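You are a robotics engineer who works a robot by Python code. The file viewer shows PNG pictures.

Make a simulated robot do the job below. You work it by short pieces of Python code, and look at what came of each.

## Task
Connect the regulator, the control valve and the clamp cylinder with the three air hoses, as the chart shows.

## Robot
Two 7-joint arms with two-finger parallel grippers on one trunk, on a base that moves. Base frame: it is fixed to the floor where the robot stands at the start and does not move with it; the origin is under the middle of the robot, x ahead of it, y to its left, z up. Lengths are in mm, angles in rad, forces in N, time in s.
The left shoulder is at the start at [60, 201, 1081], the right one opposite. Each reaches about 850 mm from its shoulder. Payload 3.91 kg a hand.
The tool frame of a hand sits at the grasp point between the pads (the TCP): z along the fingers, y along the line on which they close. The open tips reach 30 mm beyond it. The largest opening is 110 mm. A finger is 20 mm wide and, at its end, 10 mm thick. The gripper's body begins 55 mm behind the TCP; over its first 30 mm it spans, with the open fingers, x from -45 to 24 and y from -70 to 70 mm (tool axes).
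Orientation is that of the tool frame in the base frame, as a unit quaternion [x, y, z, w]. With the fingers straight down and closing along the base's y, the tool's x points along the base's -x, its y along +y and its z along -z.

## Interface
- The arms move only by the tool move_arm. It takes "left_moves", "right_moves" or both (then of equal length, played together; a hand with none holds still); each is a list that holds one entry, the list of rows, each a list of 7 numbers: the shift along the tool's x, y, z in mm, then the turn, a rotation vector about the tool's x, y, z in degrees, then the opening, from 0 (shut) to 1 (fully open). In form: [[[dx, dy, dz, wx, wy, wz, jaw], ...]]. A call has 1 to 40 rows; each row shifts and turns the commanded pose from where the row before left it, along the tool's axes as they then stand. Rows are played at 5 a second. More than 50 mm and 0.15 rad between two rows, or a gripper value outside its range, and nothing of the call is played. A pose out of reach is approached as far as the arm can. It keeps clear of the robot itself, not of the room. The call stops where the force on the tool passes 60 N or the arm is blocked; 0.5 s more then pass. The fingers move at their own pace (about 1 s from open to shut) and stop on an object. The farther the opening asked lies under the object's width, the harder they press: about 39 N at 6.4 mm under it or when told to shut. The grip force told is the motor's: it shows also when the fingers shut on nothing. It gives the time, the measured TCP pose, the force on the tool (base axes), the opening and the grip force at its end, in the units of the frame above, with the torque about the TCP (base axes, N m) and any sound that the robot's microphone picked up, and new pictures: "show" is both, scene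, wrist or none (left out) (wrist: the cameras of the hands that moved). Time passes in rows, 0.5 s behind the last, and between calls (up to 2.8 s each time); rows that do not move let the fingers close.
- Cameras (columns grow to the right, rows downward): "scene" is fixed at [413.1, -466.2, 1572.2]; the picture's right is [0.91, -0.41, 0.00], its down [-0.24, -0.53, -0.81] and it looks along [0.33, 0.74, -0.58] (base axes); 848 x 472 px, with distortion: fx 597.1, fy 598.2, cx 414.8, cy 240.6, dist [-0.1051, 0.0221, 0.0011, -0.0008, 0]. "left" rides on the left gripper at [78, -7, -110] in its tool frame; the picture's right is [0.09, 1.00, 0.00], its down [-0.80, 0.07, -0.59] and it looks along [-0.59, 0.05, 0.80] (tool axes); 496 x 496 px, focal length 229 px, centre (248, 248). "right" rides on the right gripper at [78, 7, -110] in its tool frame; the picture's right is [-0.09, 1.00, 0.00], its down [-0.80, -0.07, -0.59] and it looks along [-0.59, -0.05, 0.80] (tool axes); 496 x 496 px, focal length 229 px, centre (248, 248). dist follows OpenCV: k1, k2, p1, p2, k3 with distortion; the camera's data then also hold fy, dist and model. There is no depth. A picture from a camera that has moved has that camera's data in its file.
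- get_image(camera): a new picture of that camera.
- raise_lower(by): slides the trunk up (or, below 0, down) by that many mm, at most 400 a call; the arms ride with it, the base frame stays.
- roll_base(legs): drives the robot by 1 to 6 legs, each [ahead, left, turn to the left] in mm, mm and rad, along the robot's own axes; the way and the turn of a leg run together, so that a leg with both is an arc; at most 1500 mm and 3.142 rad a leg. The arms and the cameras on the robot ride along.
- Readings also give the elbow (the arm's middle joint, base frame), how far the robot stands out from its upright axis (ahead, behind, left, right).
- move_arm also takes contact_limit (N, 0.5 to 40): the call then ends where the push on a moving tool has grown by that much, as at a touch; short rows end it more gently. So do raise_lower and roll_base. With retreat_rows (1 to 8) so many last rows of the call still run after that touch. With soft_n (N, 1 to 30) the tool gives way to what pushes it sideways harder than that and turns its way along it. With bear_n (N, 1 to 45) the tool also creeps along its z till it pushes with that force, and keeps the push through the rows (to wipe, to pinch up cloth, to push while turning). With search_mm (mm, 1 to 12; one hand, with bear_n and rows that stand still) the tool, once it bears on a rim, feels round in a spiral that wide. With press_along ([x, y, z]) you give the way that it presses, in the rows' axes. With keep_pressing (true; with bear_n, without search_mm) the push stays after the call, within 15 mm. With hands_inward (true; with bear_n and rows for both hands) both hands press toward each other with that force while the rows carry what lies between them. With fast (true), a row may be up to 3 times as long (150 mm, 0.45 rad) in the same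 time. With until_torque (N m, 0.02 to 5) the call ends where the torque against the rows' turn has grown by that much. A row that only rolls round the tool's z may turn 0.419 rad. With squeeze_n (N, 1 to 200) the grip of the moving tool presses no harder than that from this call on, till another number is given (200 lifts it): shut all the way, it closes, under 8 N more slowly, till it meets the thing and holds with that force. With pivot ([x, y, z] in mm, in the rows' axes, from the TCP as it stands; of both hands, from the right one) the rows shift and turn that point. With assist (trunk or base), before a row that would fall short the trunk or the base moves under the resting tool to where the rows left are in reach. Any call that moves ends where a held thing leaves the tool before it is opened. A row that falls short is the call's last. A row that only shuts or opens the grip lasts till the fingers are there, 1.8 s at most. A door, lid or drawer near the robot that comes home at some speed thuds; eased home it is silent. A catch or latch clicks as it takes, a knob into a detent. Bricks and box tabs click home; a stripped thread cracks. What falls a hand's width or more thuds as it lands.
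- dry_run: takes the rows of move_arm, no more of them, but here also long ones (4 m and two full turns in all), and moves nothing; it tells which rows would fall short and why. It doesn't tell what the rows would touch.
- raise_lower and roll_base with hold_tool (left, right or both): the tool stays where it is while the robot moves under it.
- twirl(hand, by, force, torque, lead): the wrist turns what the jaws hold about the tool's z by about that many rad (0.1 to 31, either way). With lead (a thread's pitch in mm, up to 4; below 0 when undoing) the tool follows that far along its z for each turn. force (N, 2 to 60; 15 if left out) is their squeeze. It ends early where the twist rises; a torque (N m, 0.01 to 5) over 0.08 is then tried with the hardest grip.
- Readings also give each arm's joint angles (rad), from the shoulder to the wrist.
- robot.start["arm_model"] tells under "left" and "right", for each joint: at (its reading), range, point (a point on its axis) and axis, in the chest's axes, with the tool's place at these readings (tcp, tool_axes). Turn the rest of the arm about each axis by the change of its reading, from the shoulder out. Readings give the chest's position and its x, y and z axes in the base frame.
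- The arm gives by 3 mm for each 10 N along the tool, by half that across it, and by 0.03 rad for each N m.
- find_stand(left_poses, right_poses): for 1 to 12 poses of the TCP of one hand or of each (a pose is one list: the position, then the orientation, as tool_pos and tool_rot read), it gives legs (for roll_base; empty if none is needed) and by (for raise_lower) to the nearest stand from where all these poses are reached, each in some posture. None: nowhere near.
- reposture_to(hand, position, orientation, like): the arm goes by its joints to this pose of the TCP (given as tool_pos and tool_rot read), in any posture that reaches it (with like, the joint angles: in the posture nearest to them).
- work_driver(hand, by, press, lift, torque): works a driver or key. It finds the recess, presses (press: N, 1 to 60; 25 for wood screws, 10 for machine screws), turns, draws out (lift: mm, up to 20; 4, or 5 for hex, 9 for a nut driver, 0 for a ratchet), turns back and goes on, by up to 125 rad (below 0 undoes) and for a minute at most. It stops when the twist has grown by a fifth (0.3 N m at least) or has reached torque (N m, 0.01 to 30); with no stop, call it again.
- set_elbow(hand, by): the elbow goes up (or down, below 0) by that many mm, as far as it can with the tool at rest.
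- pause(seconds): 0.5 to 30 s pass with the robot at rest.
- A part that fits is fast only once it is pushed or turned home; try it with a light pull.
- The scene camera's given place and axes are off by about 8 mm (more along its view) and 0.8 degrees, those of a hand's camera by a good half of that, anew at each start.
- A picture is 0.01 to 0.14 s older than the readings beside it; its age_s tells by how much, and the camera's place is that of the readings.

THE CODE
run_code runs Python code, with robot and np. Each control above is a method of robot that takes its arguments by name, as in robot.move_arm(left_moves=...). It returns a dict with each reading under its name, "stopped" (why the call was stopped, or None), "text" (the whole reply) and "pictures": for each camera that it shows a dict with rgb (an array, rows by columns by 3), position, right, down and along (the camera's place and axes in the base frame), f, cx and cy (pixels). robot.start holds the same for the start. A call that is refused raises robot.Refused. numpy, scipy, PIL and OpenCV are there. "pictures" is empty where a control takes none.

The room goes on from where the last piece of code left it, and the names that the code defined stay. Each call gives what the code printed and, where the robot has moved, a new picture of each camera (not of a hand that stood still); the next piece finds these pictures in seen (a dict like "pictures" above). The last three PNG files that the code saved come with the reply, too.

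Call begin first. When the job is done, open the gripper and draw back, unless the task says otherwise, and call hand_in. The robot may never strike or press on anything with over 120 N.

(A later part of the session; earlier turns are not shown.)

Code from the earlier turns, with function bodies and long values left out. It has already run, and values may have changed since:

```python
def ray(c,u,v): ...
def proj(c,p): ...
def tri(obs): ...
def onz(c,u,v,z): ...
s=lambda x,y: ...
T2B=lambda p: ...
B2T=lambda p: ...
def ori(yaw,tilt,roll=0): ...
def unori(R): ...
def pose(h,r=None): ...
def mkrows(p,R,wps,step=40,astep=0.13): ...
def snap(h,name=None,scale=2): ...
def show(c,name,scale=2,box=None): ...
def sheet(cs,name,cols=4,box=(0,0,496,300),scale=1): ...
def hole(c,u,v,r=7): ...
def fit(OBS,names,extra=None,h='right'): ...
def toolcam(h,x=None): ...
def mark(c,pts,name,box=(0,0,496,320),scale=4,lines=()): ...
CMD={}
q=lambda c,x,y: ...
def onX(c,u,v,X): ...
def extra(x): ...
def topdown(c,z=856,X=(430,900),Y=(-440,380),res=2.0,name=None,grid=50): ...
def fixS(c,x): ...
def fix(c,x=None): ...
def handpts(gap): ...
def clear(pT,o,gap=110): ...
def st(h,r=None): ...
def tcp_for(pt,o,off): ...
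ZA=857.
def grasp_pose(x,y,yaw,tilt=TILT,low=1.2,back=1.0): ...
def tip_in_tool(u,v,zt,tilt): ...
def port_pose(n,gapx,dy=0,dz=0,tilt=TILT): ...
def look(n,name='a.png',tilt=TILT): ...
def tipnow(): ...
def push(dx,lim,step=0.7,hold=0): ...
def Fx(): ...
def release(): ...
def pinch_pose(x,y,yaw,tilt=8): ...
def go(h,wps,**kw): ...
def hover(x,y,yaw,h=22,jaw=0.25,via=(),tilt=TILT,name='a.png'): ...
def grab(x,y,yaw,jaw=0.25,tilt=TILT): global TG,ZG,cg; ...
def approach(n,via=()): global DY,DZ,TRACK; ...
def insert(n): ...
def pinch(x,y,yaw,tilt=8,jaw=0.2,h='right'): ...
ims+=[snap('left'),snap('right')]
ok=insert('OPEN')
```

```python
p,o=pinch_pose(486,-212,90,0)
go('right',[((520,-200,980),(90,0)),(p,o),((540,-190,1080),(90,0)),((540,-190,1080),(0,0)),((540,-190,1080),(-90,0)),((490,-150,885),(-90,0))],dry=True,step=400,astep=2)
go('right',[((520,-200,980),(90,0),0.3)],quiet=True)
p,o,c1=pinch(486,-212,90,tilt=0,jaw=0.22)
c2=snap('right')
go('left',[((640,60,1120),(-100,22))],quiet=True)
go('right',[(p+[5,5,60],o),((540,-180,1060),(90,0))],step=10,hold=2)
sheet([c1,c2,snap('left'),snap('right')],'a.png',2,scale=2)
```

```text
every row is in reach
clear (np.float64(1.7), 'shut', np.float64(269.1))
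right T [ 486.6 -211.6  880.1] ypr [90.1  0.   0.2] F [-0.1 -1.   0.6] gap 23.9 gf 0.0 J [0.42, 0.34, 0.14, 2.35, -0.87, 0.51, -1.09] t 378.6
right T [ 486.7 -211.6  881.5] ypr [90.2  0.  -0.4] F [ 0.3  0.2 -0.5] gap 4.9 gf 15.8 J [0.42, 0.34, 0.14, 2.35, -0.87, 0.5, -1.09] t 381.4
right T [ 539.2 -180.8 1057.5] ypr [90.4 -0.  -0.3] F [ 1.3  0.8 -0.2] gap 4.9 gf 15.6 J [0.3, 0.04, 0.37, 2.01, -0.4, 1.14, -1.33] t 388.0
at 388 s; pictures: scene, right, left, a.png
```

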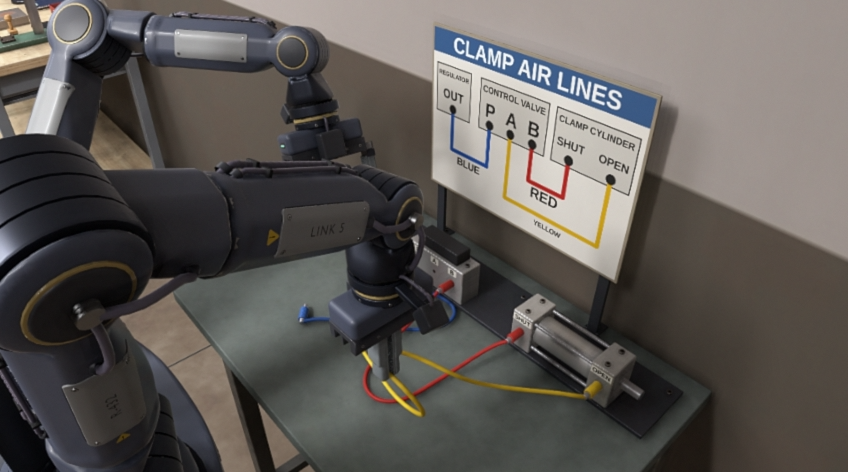

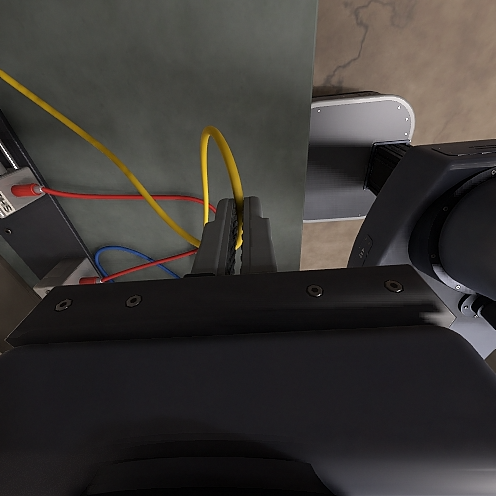

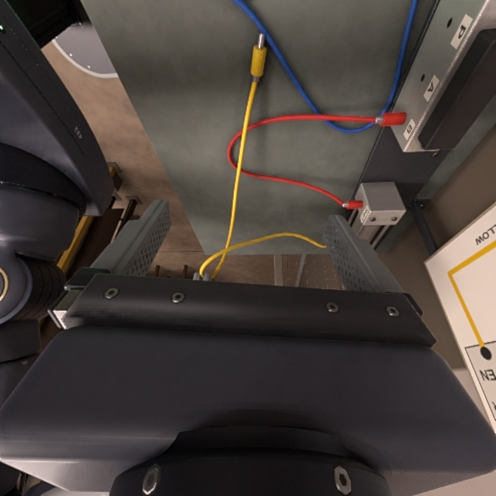

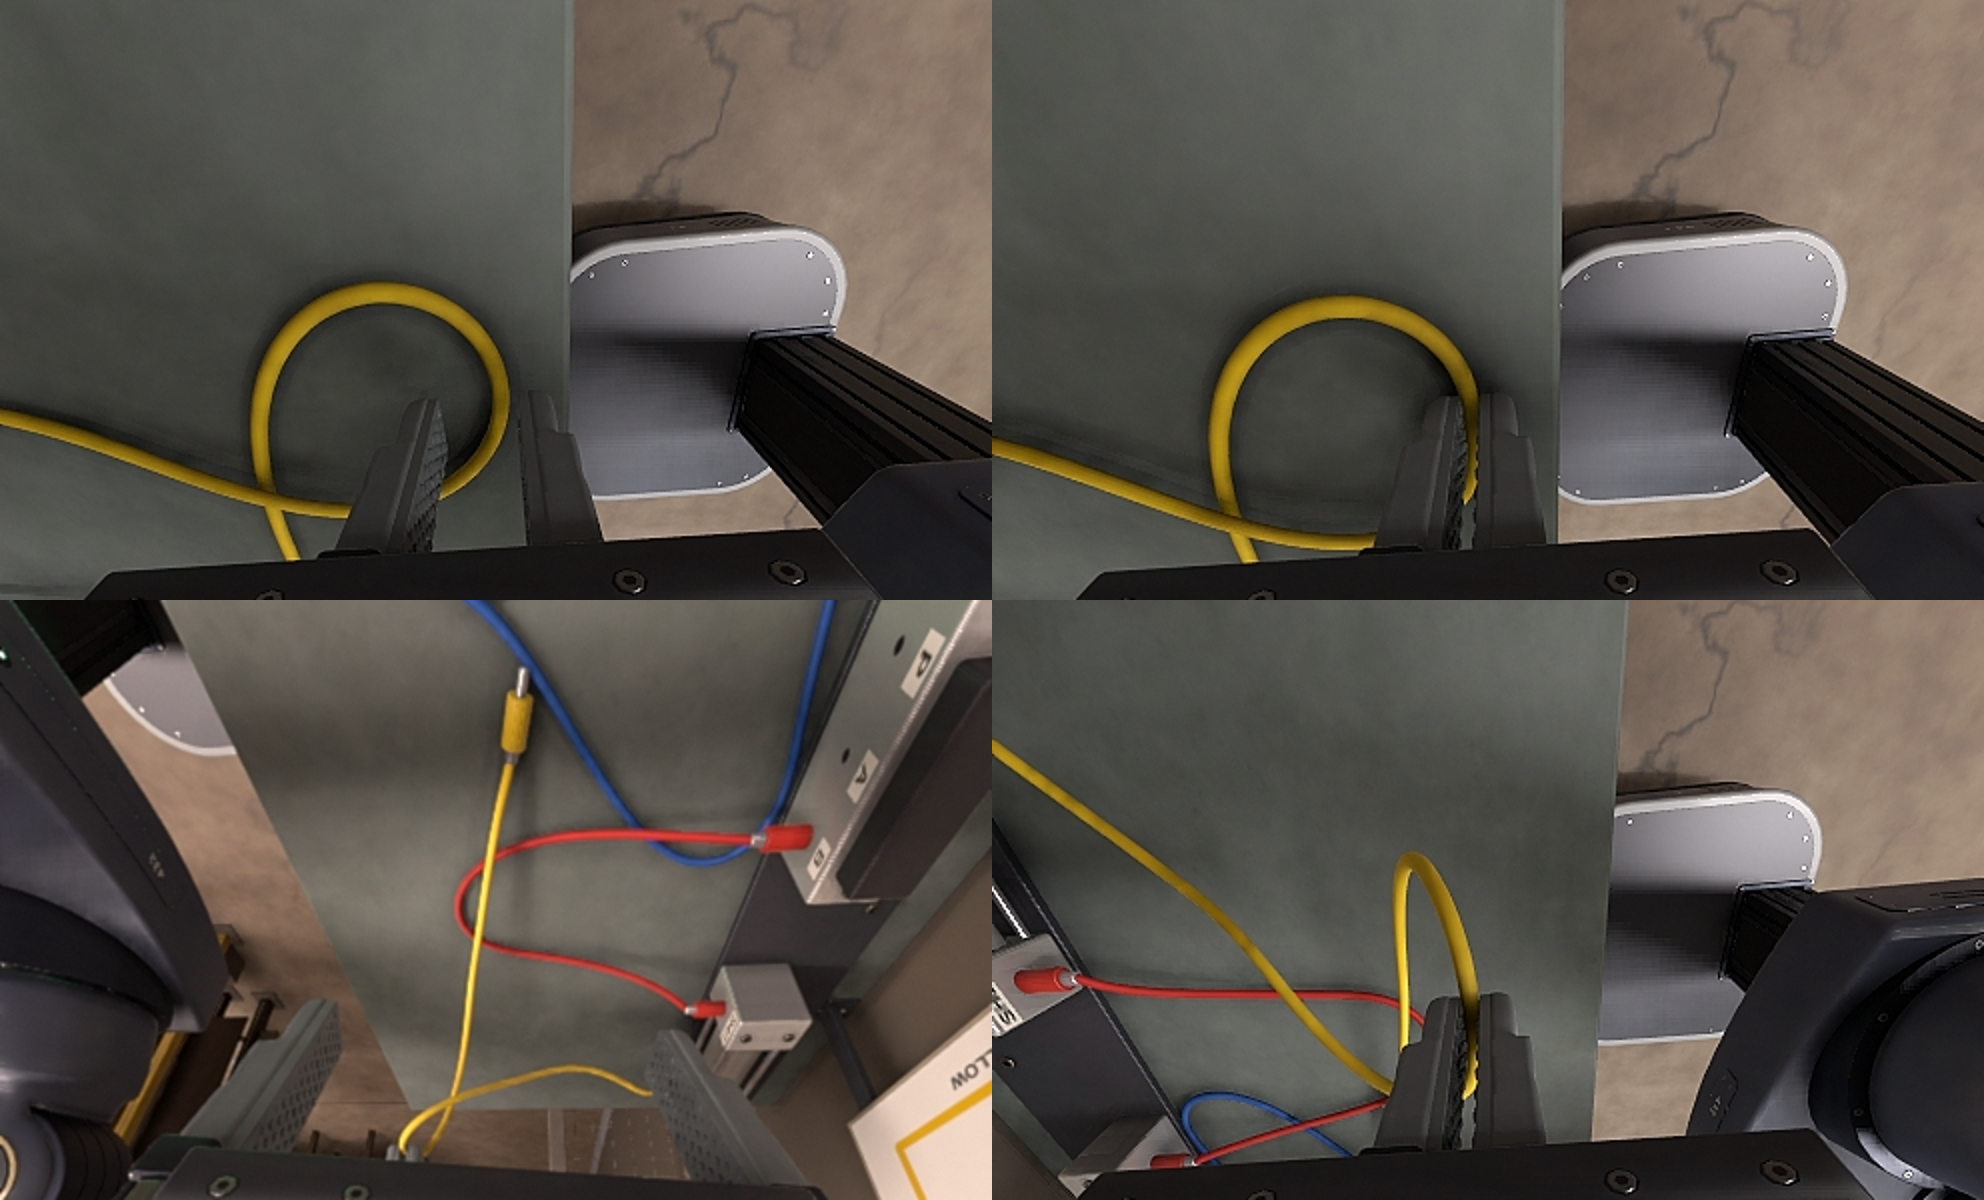

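```python
go('right',[((545,-170,1060),(30,0)),((545,-160,1050),(-30,0)),((535,-150,1030),(-90,0))],step=10,astep=0.1,hold=2)
ims=[snap('left'),snap('right')]
go('right',[((505,-150,960),(-90,0)),((492,-150,900),(-90,0))],step=8,hold=2)
ims+=[snap('left'),snap('right')]
sheet(ims,'a.png',2,scale=2)
```

```text
right T [ 535.6 -150.6 1029.7] ypr [-90.1  -0.   -0.2] F [-0.7 -0.8 -0.2] gap 4.9 gf 15.8 J [0.08, 0.1, 0.22, 2.08, -0.43, 1.05, 1.95] t 395.1
right T [ 492.4 -150.6  899.6] ypr [-89.9  -0.   -0.2] F [-0.6  1.2 -0.2] gap 4.9 gf 15.5 J [0.14, 0.35, 0.12, 2.37, -0.79, 0.56, 2.24] t 399.3
at 400 s; pictures: scene, right, a.png
```

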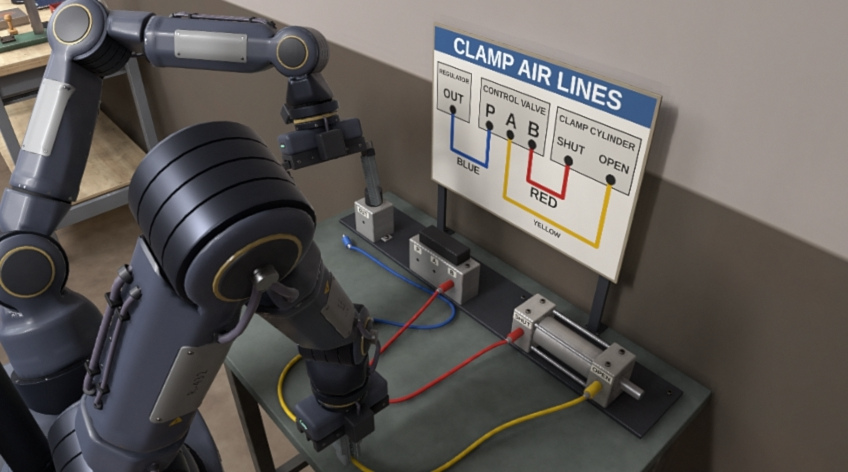

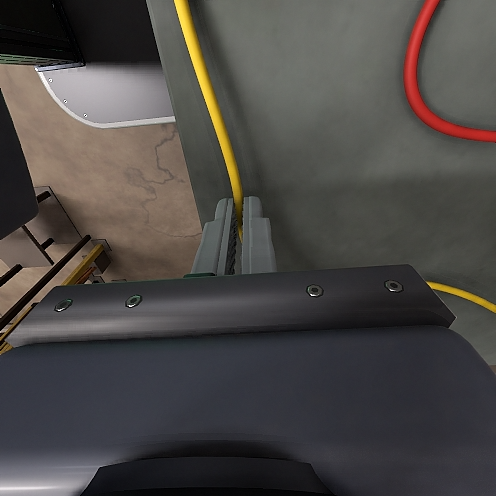

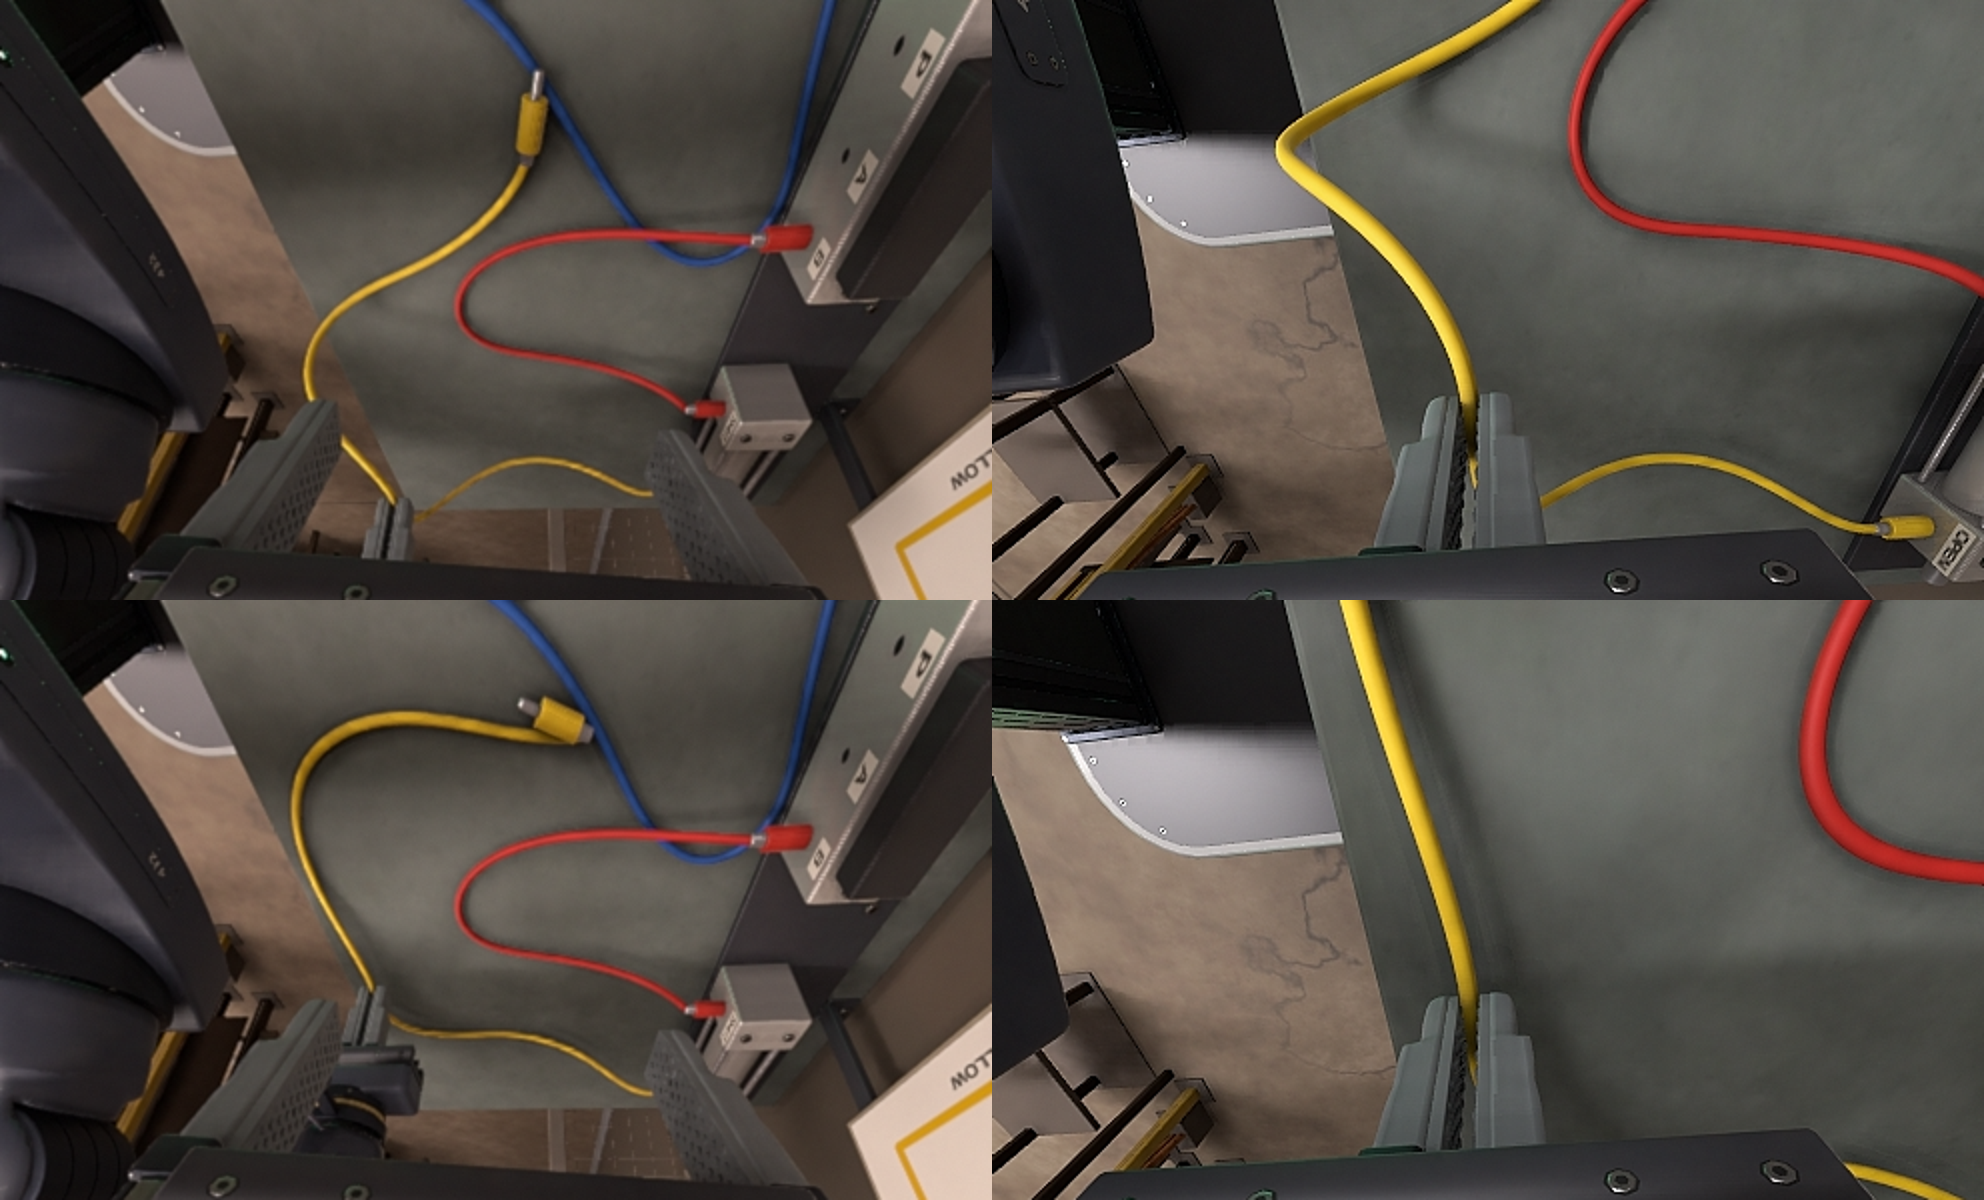

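```python
go('right',[((508,-150,884),(-90,0))],step=6,hold=1)
go('right',[((508,-150,884),(-90,0),0.25)],hold=3,squeeze_n=200)
go('left',[((560,400,1130),(-40,15),1.0)],quiet=True)
go('right',[((508,-150,960),(-90,0)),((580,0,1050),(0,0),1.0),((640,110,1040),(0,0),1.0)],hold=3)
c=snap('right');topdown(c,z=ZA,X=(500,850),Y=(-50,370),res=3,name='b.png',grid=20)
```

```text
right T [ 508.5 -150.   883.1] ypr [-89.9  -0.   -0.2] F [-0.3  0.6 -0.2] gap 4.9 gf 15.8 J [0.13, 0.43, 0.09, 2.32, -0.83, 0.54, 2.27] t 400.8
right T [ 508.7 -149.6  883.5] ypr [-89.9  -0.   -0.2] F [ 0.4 -0.7  0.2] gap 28.1 gf 0.4 J [0.13, 0.43, 0.09, 2.32, -0.83, 0.54, 2.27] t 402.2
right T [ 640.   108.5 1040. ] ypr [-0.4 -0.  -0.2] F [-0.2  0.1  0.3] gap 109.7 gf 0.0 J [-0.28, 0.8, 0.56, 1.44, -0.67, 1.33, 1.02] t 409.5
at 410 s; pictures: scene, right, left, b.png
```

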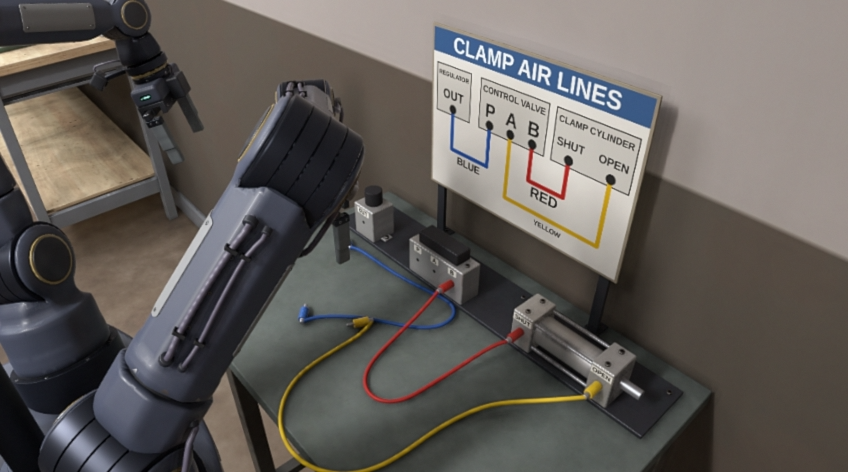

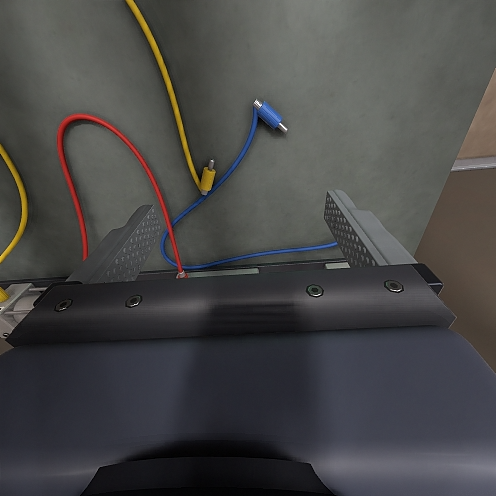

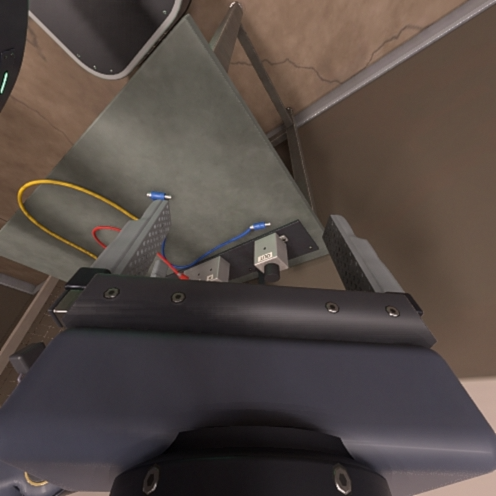

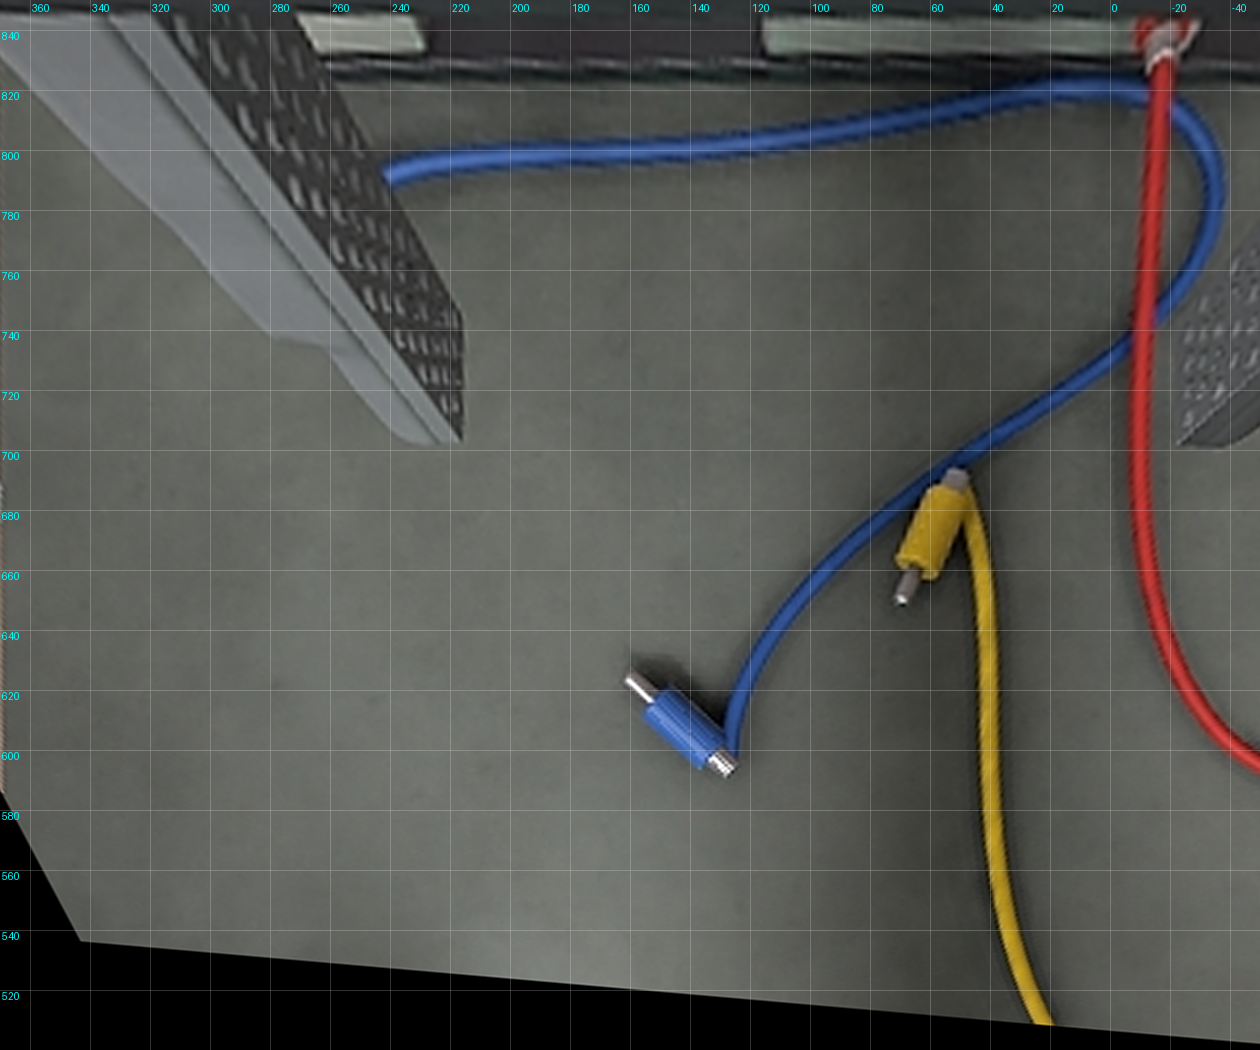

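```python
for t in (5,10,15):
    p,o=pinch_pose(799,178,92,t);print(t,clear(p,o,22))
go('right',[((770,170,1000),(92,10),0.2)],quiet=True)
p,o,c1=pinch(799,178,92,tilt=10)
c2=snap('right')
go('right',[(p+[-8,0,25],o),((755,180,970),(85,10))],step=8,hold=3)
sheet([c1,c2,snap('left'),snap('right')],'a.png',2,scale=2)
```

```text
5 (np.float64(1.0), 'plate', np.float64(0.7))
10 (np.float64(1.0), 'plate', np.float64(0.6))
15 (np.float64(1.0), 'plate', np.float64(0.6))
clear (np.float64(1.7), 'plate', np.float64(0.6))
right T [799.8 174.1 882.8] ypr [92.  10.1  0.2] F [-0.6  0.7 -0.1] gap 21.8 gf 0.1 J [-0.21, 1.47, 0.76, 0.67, -0.97, 1.31, -0.87] t 415.3
right T [800.4 174.3 883.7] ypr [91.9  9.9 -0.1] F [ 0.3 -0.8 -0.4] gap 5.1 gf 17.7 J [-0.21, 1.47, 0.76, 0.67, -0.97, 1.31, -0.87] t 418.1
right T [754.6 181.3 970.3] ypr [85.3  9.6 -0.2] F [ 0.1 -0.4 -0.7] gap 5.1 gf 16.8 J [-0.22, 1.25, 0.78, 0.93, -0.93, 1.34, -0.59] t 421.6
at 423 s; pictures: scene, right, a.png
```

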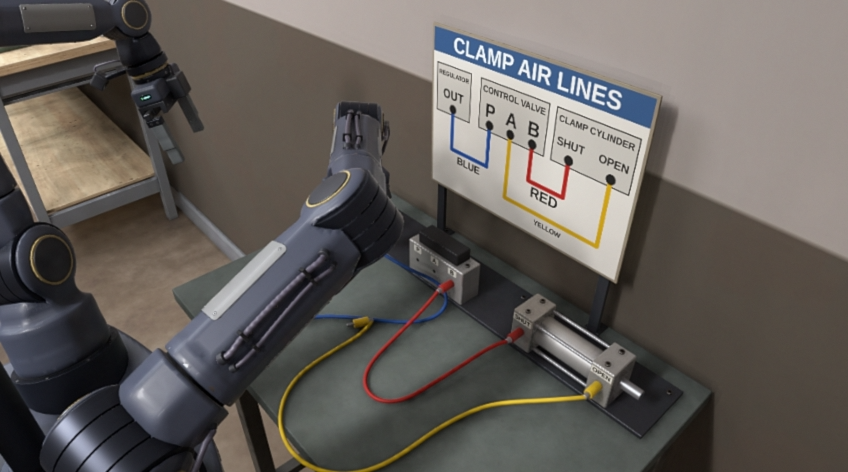

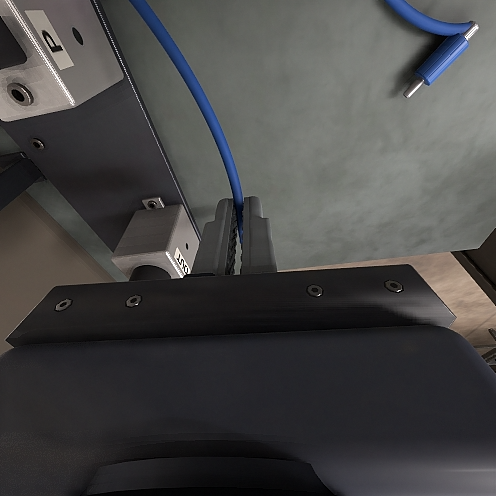

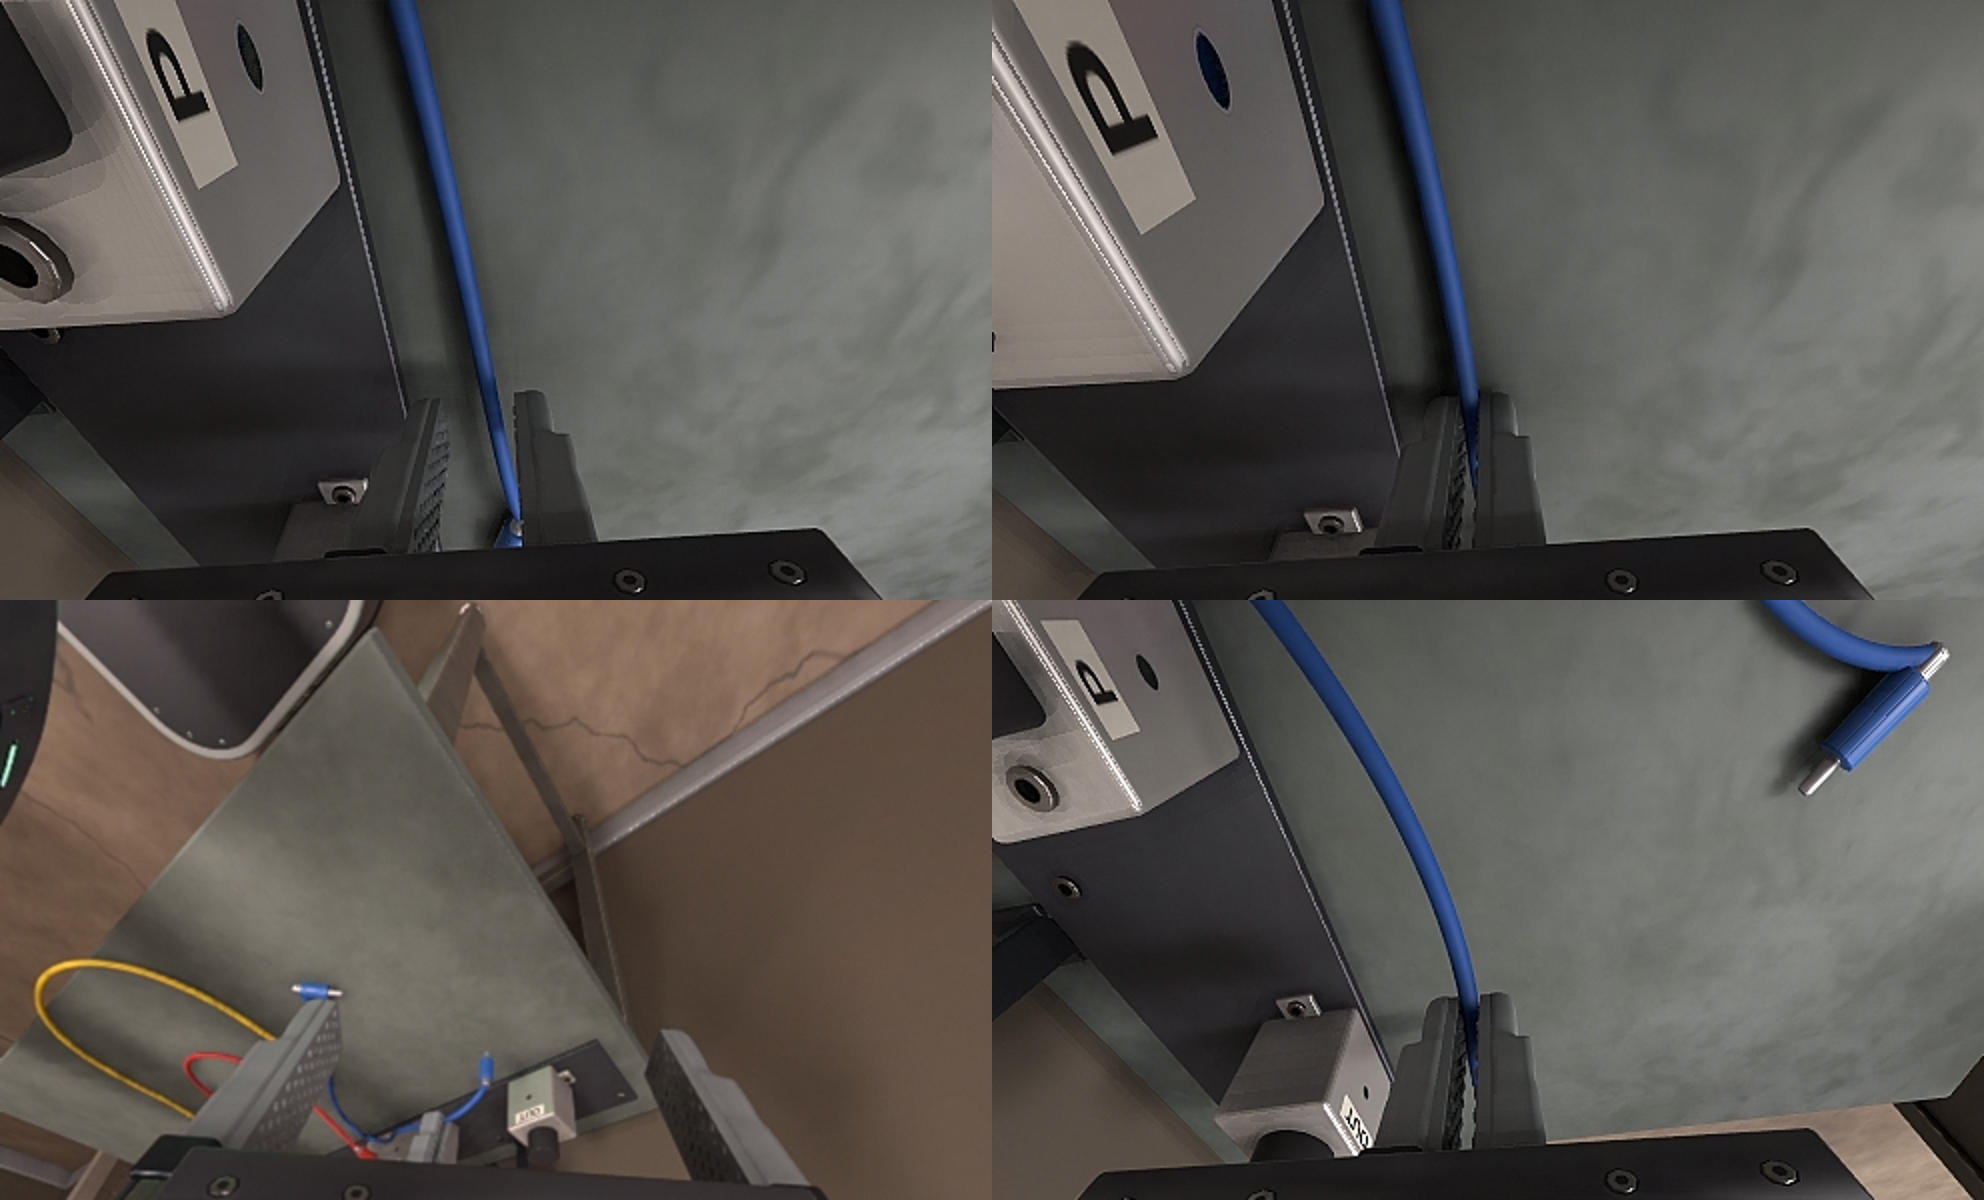

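```python
o=(65,10)
go('right',[((700,262,972),o)],step=8,astep=0.06,hold=4)
l0=snap('left')
go('right',[((697,257,952),o),((677,214,915),o),((667,192,886),o)],step=5,hold=2)
l1=snap('left')
go('right',[((667,192,886),o,0.25)],hold=3,squeeze_n=200)
go('right',[((667,192,940),o,0.25),((660,160,1040),(20,0),1.0)],hold=3)
c=snap('right');topdown(c,z=ZA,X=(500,850),Y=(-50,370),res=3,name='b.png',grid=20)
sheet([l0,l1],'a.png',2,scale=2)
```

```text
right T [698.9 259.7 972. ] ypr [65.1 10.3 -0.2] F [0.4 0.3 0.3] gap 5.1 gf 17.2 J [-0.4, 1.25, 0.69, 1.0, -0.91, 1.23, -0.04] t 426.5
right T [667.6 190.  885.2] ypr [65.1 10.3 -0.2] F [ 0.   1.1 -0.4] gap 5.1 gf 17.7 J [-0.22, 1.19, 0.61, 1.41, -1.02, 0.95, 0.1] t 432.5
right T [666.1 192.4 884.7] ypr [65.1  9.6  0. ] F [-0.6 -0.5  0.6] gap 28.1 gf 0.1 J [-0.23, 1.2, 0.61, 1.4, -1.01, 0.96, 0.09] t 433.4
right T [ 660.7  161.4 1040.3] ypr [19.9  0.3  0. ] F [ 0.1  0.9 -0.2] gap 110.1 gf 0.1 J [-0.35, 0.95, 0.59, 1.24, -0.73, 1.4, 0.7] t 436.1
at 436 s; pictures: scene, right, b.png, a.png
```

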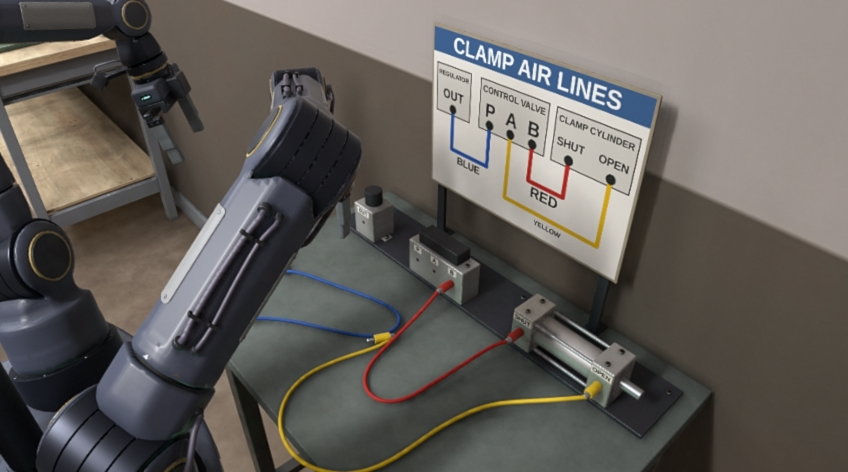

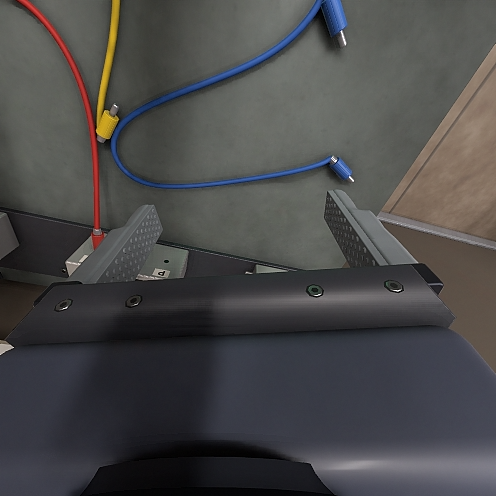

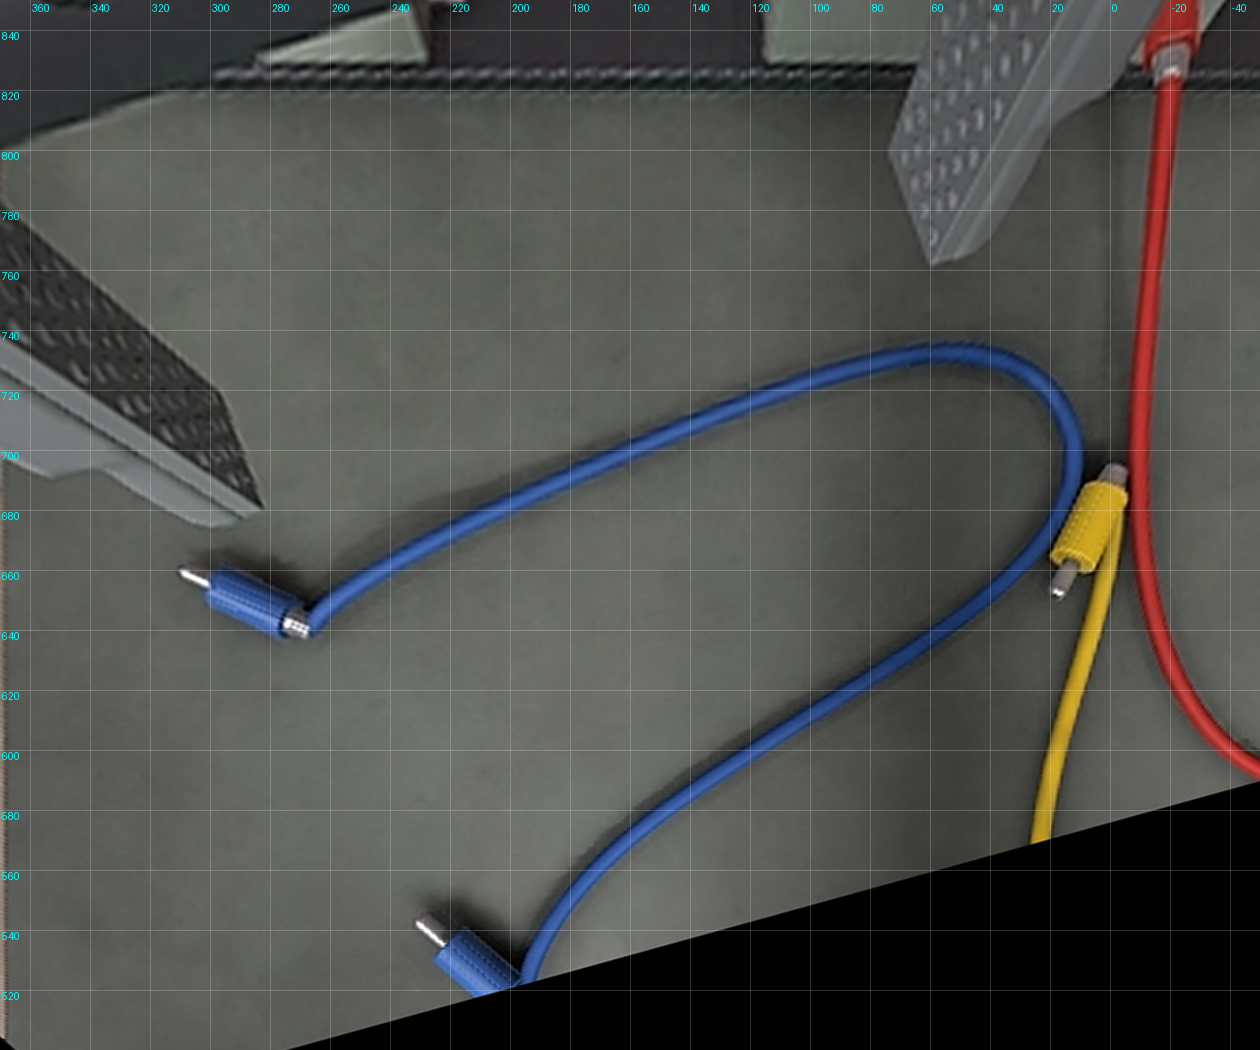

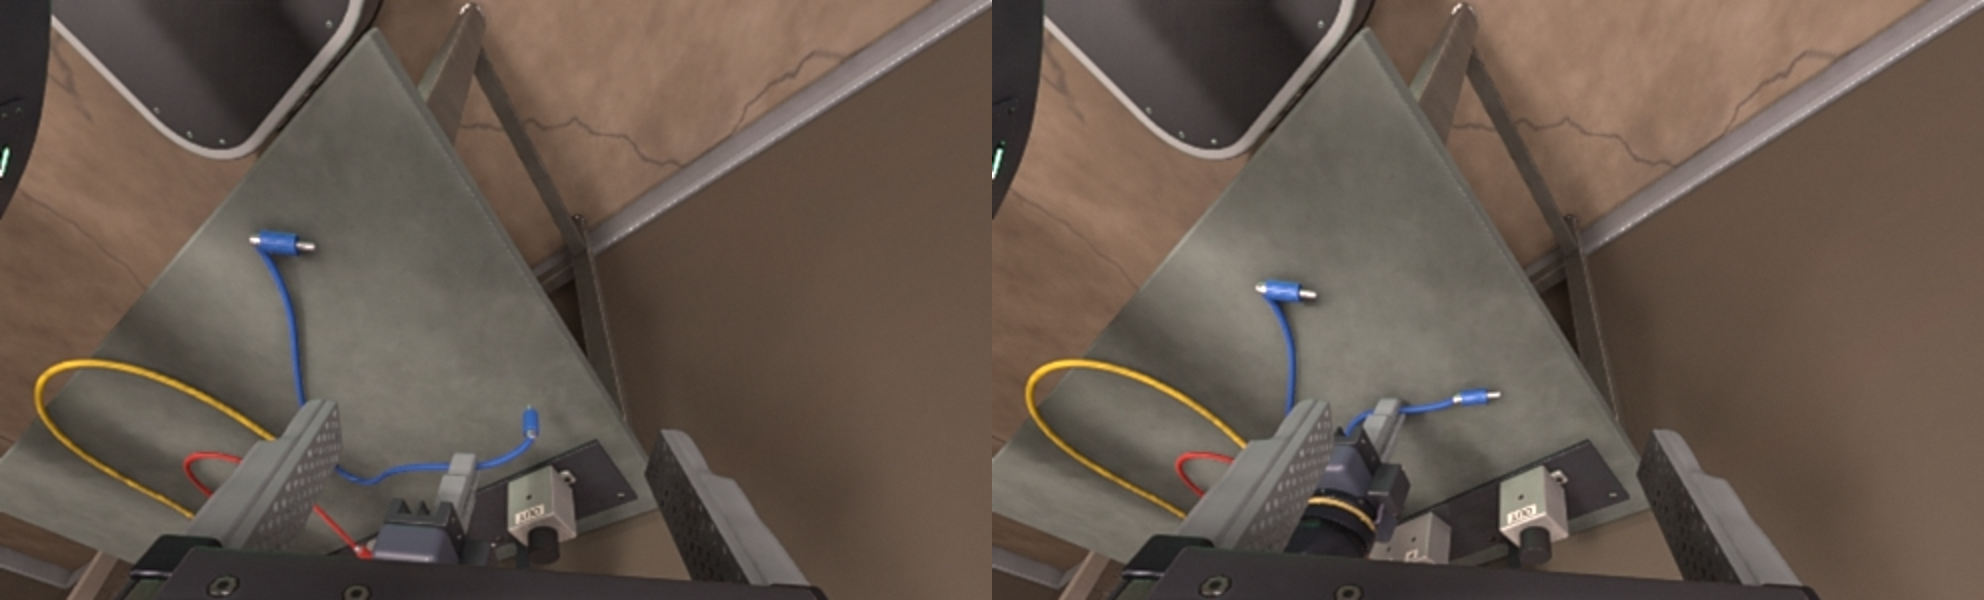

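```python
last=robot.roll_base(legs=[[0,90,0]]);CMD.clear();st('right');st('left');print(last['robot x, y, heading'])
c=hover(649,288,66,via=[((645,275,980),(66,15),0.25)])
```

```text
right T [ 660.5  252.4 1040.7] ypr [20.2  0.1  0.1] F [ 0.4  0.2 -1.1] gap 110.1 gf 0.0 J [-0.35, 0.95, 0.59, 1.24, -0.73, 1.4, 0.7] t 437.6
left T [ 558.3  495.8 1131.4] ypr [-39.9  15.    0. ] F [ 0.8 -0.2  0.5] gap 109.9 gf 0.1 J [0.69, -0.1, 0.41, 1.81, -0.08, 1.18, -0.99] t 437.6
[134.0, 208.3, 0.296]
clear (np.float64(1.2), 'reg', np.float64(104.9))
right T [646.  281.4 903.8] ypr [66.  14.8 -0.2] F [-0.5  0.1  0.6] gap 27.9 gf 0.0 J [-0.19, 1.11, 0.64, 1.55, -1.06, 0.86, 0.17] t 440.3
at 440 s; pictures: scene, right, left, a.png
```

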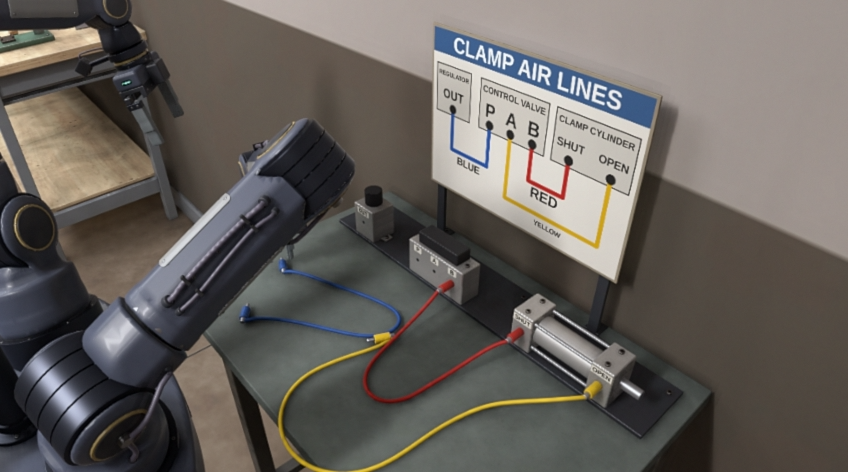

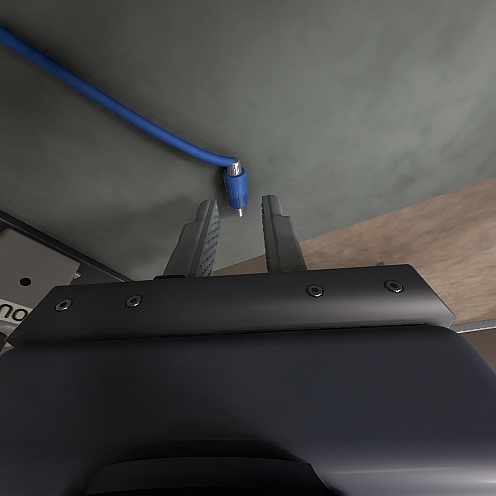

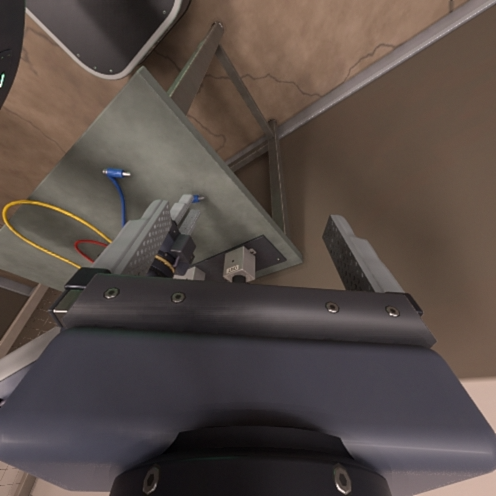

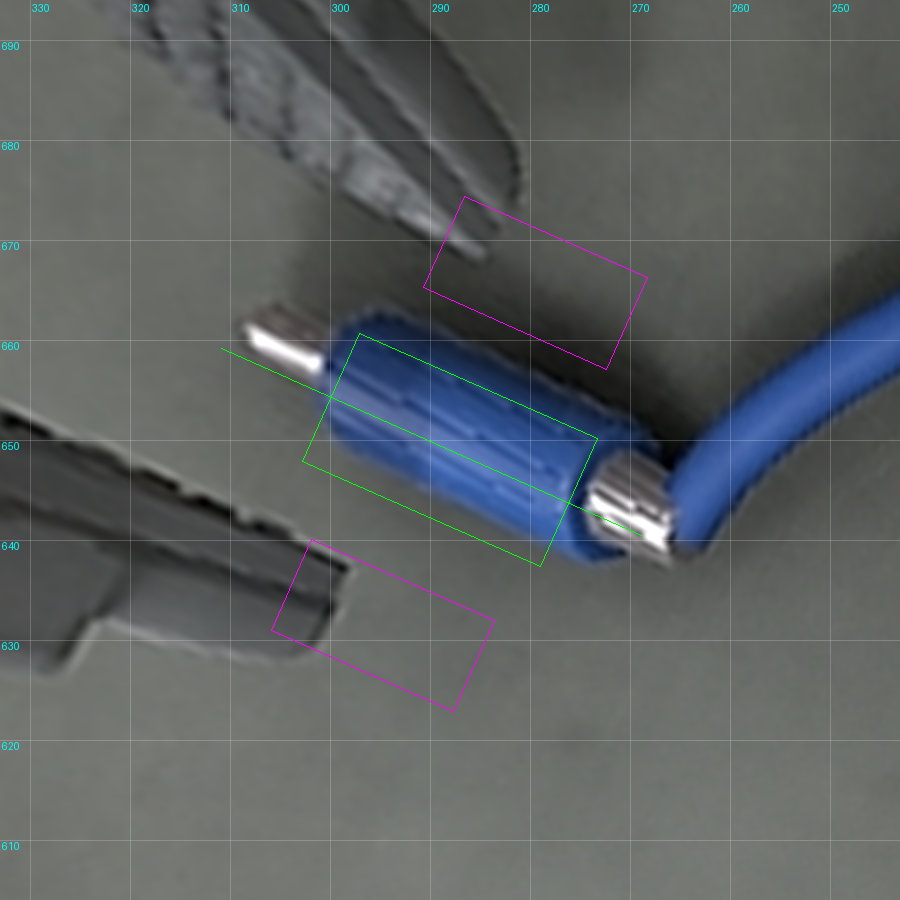

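```python
grab(649.5,283.7,64)
```

```text
right T [647.6 275.7 881.7] ypr [63.8 15.1 -0.1] F [ 0.3 -0.6 -0.1] gap 27.9 gf 0.1 J [-0.19, 1.13, 0.6, 1.57, -1.09, 0.79, 0.23] t 443.1
right T [645.3 276.4 881.5] ypr [63.8 15.1 -0.1] F [-0.2 -0.9  0.8] gap 13.2 gf 39.3 J [-0.19, 1.13, 0.59, 1.57, -1.09, 0.79, 0.23] t 444.2
right T [645.8 275.6 923.4] ypr [63.8 15.1 -0.1] F [-0.3  0.7  0.3] gap 13.2 gf 38.8 J [-0.19, 1.06, 0.64, 1.57, -1.02, 0.87, 0.18] t 446.1
z at grasp [883.1 881.7 881.5 883.4] 882.425 tilt 15.097302859259049
at 446 s; pictures: scene, right, a.png
```

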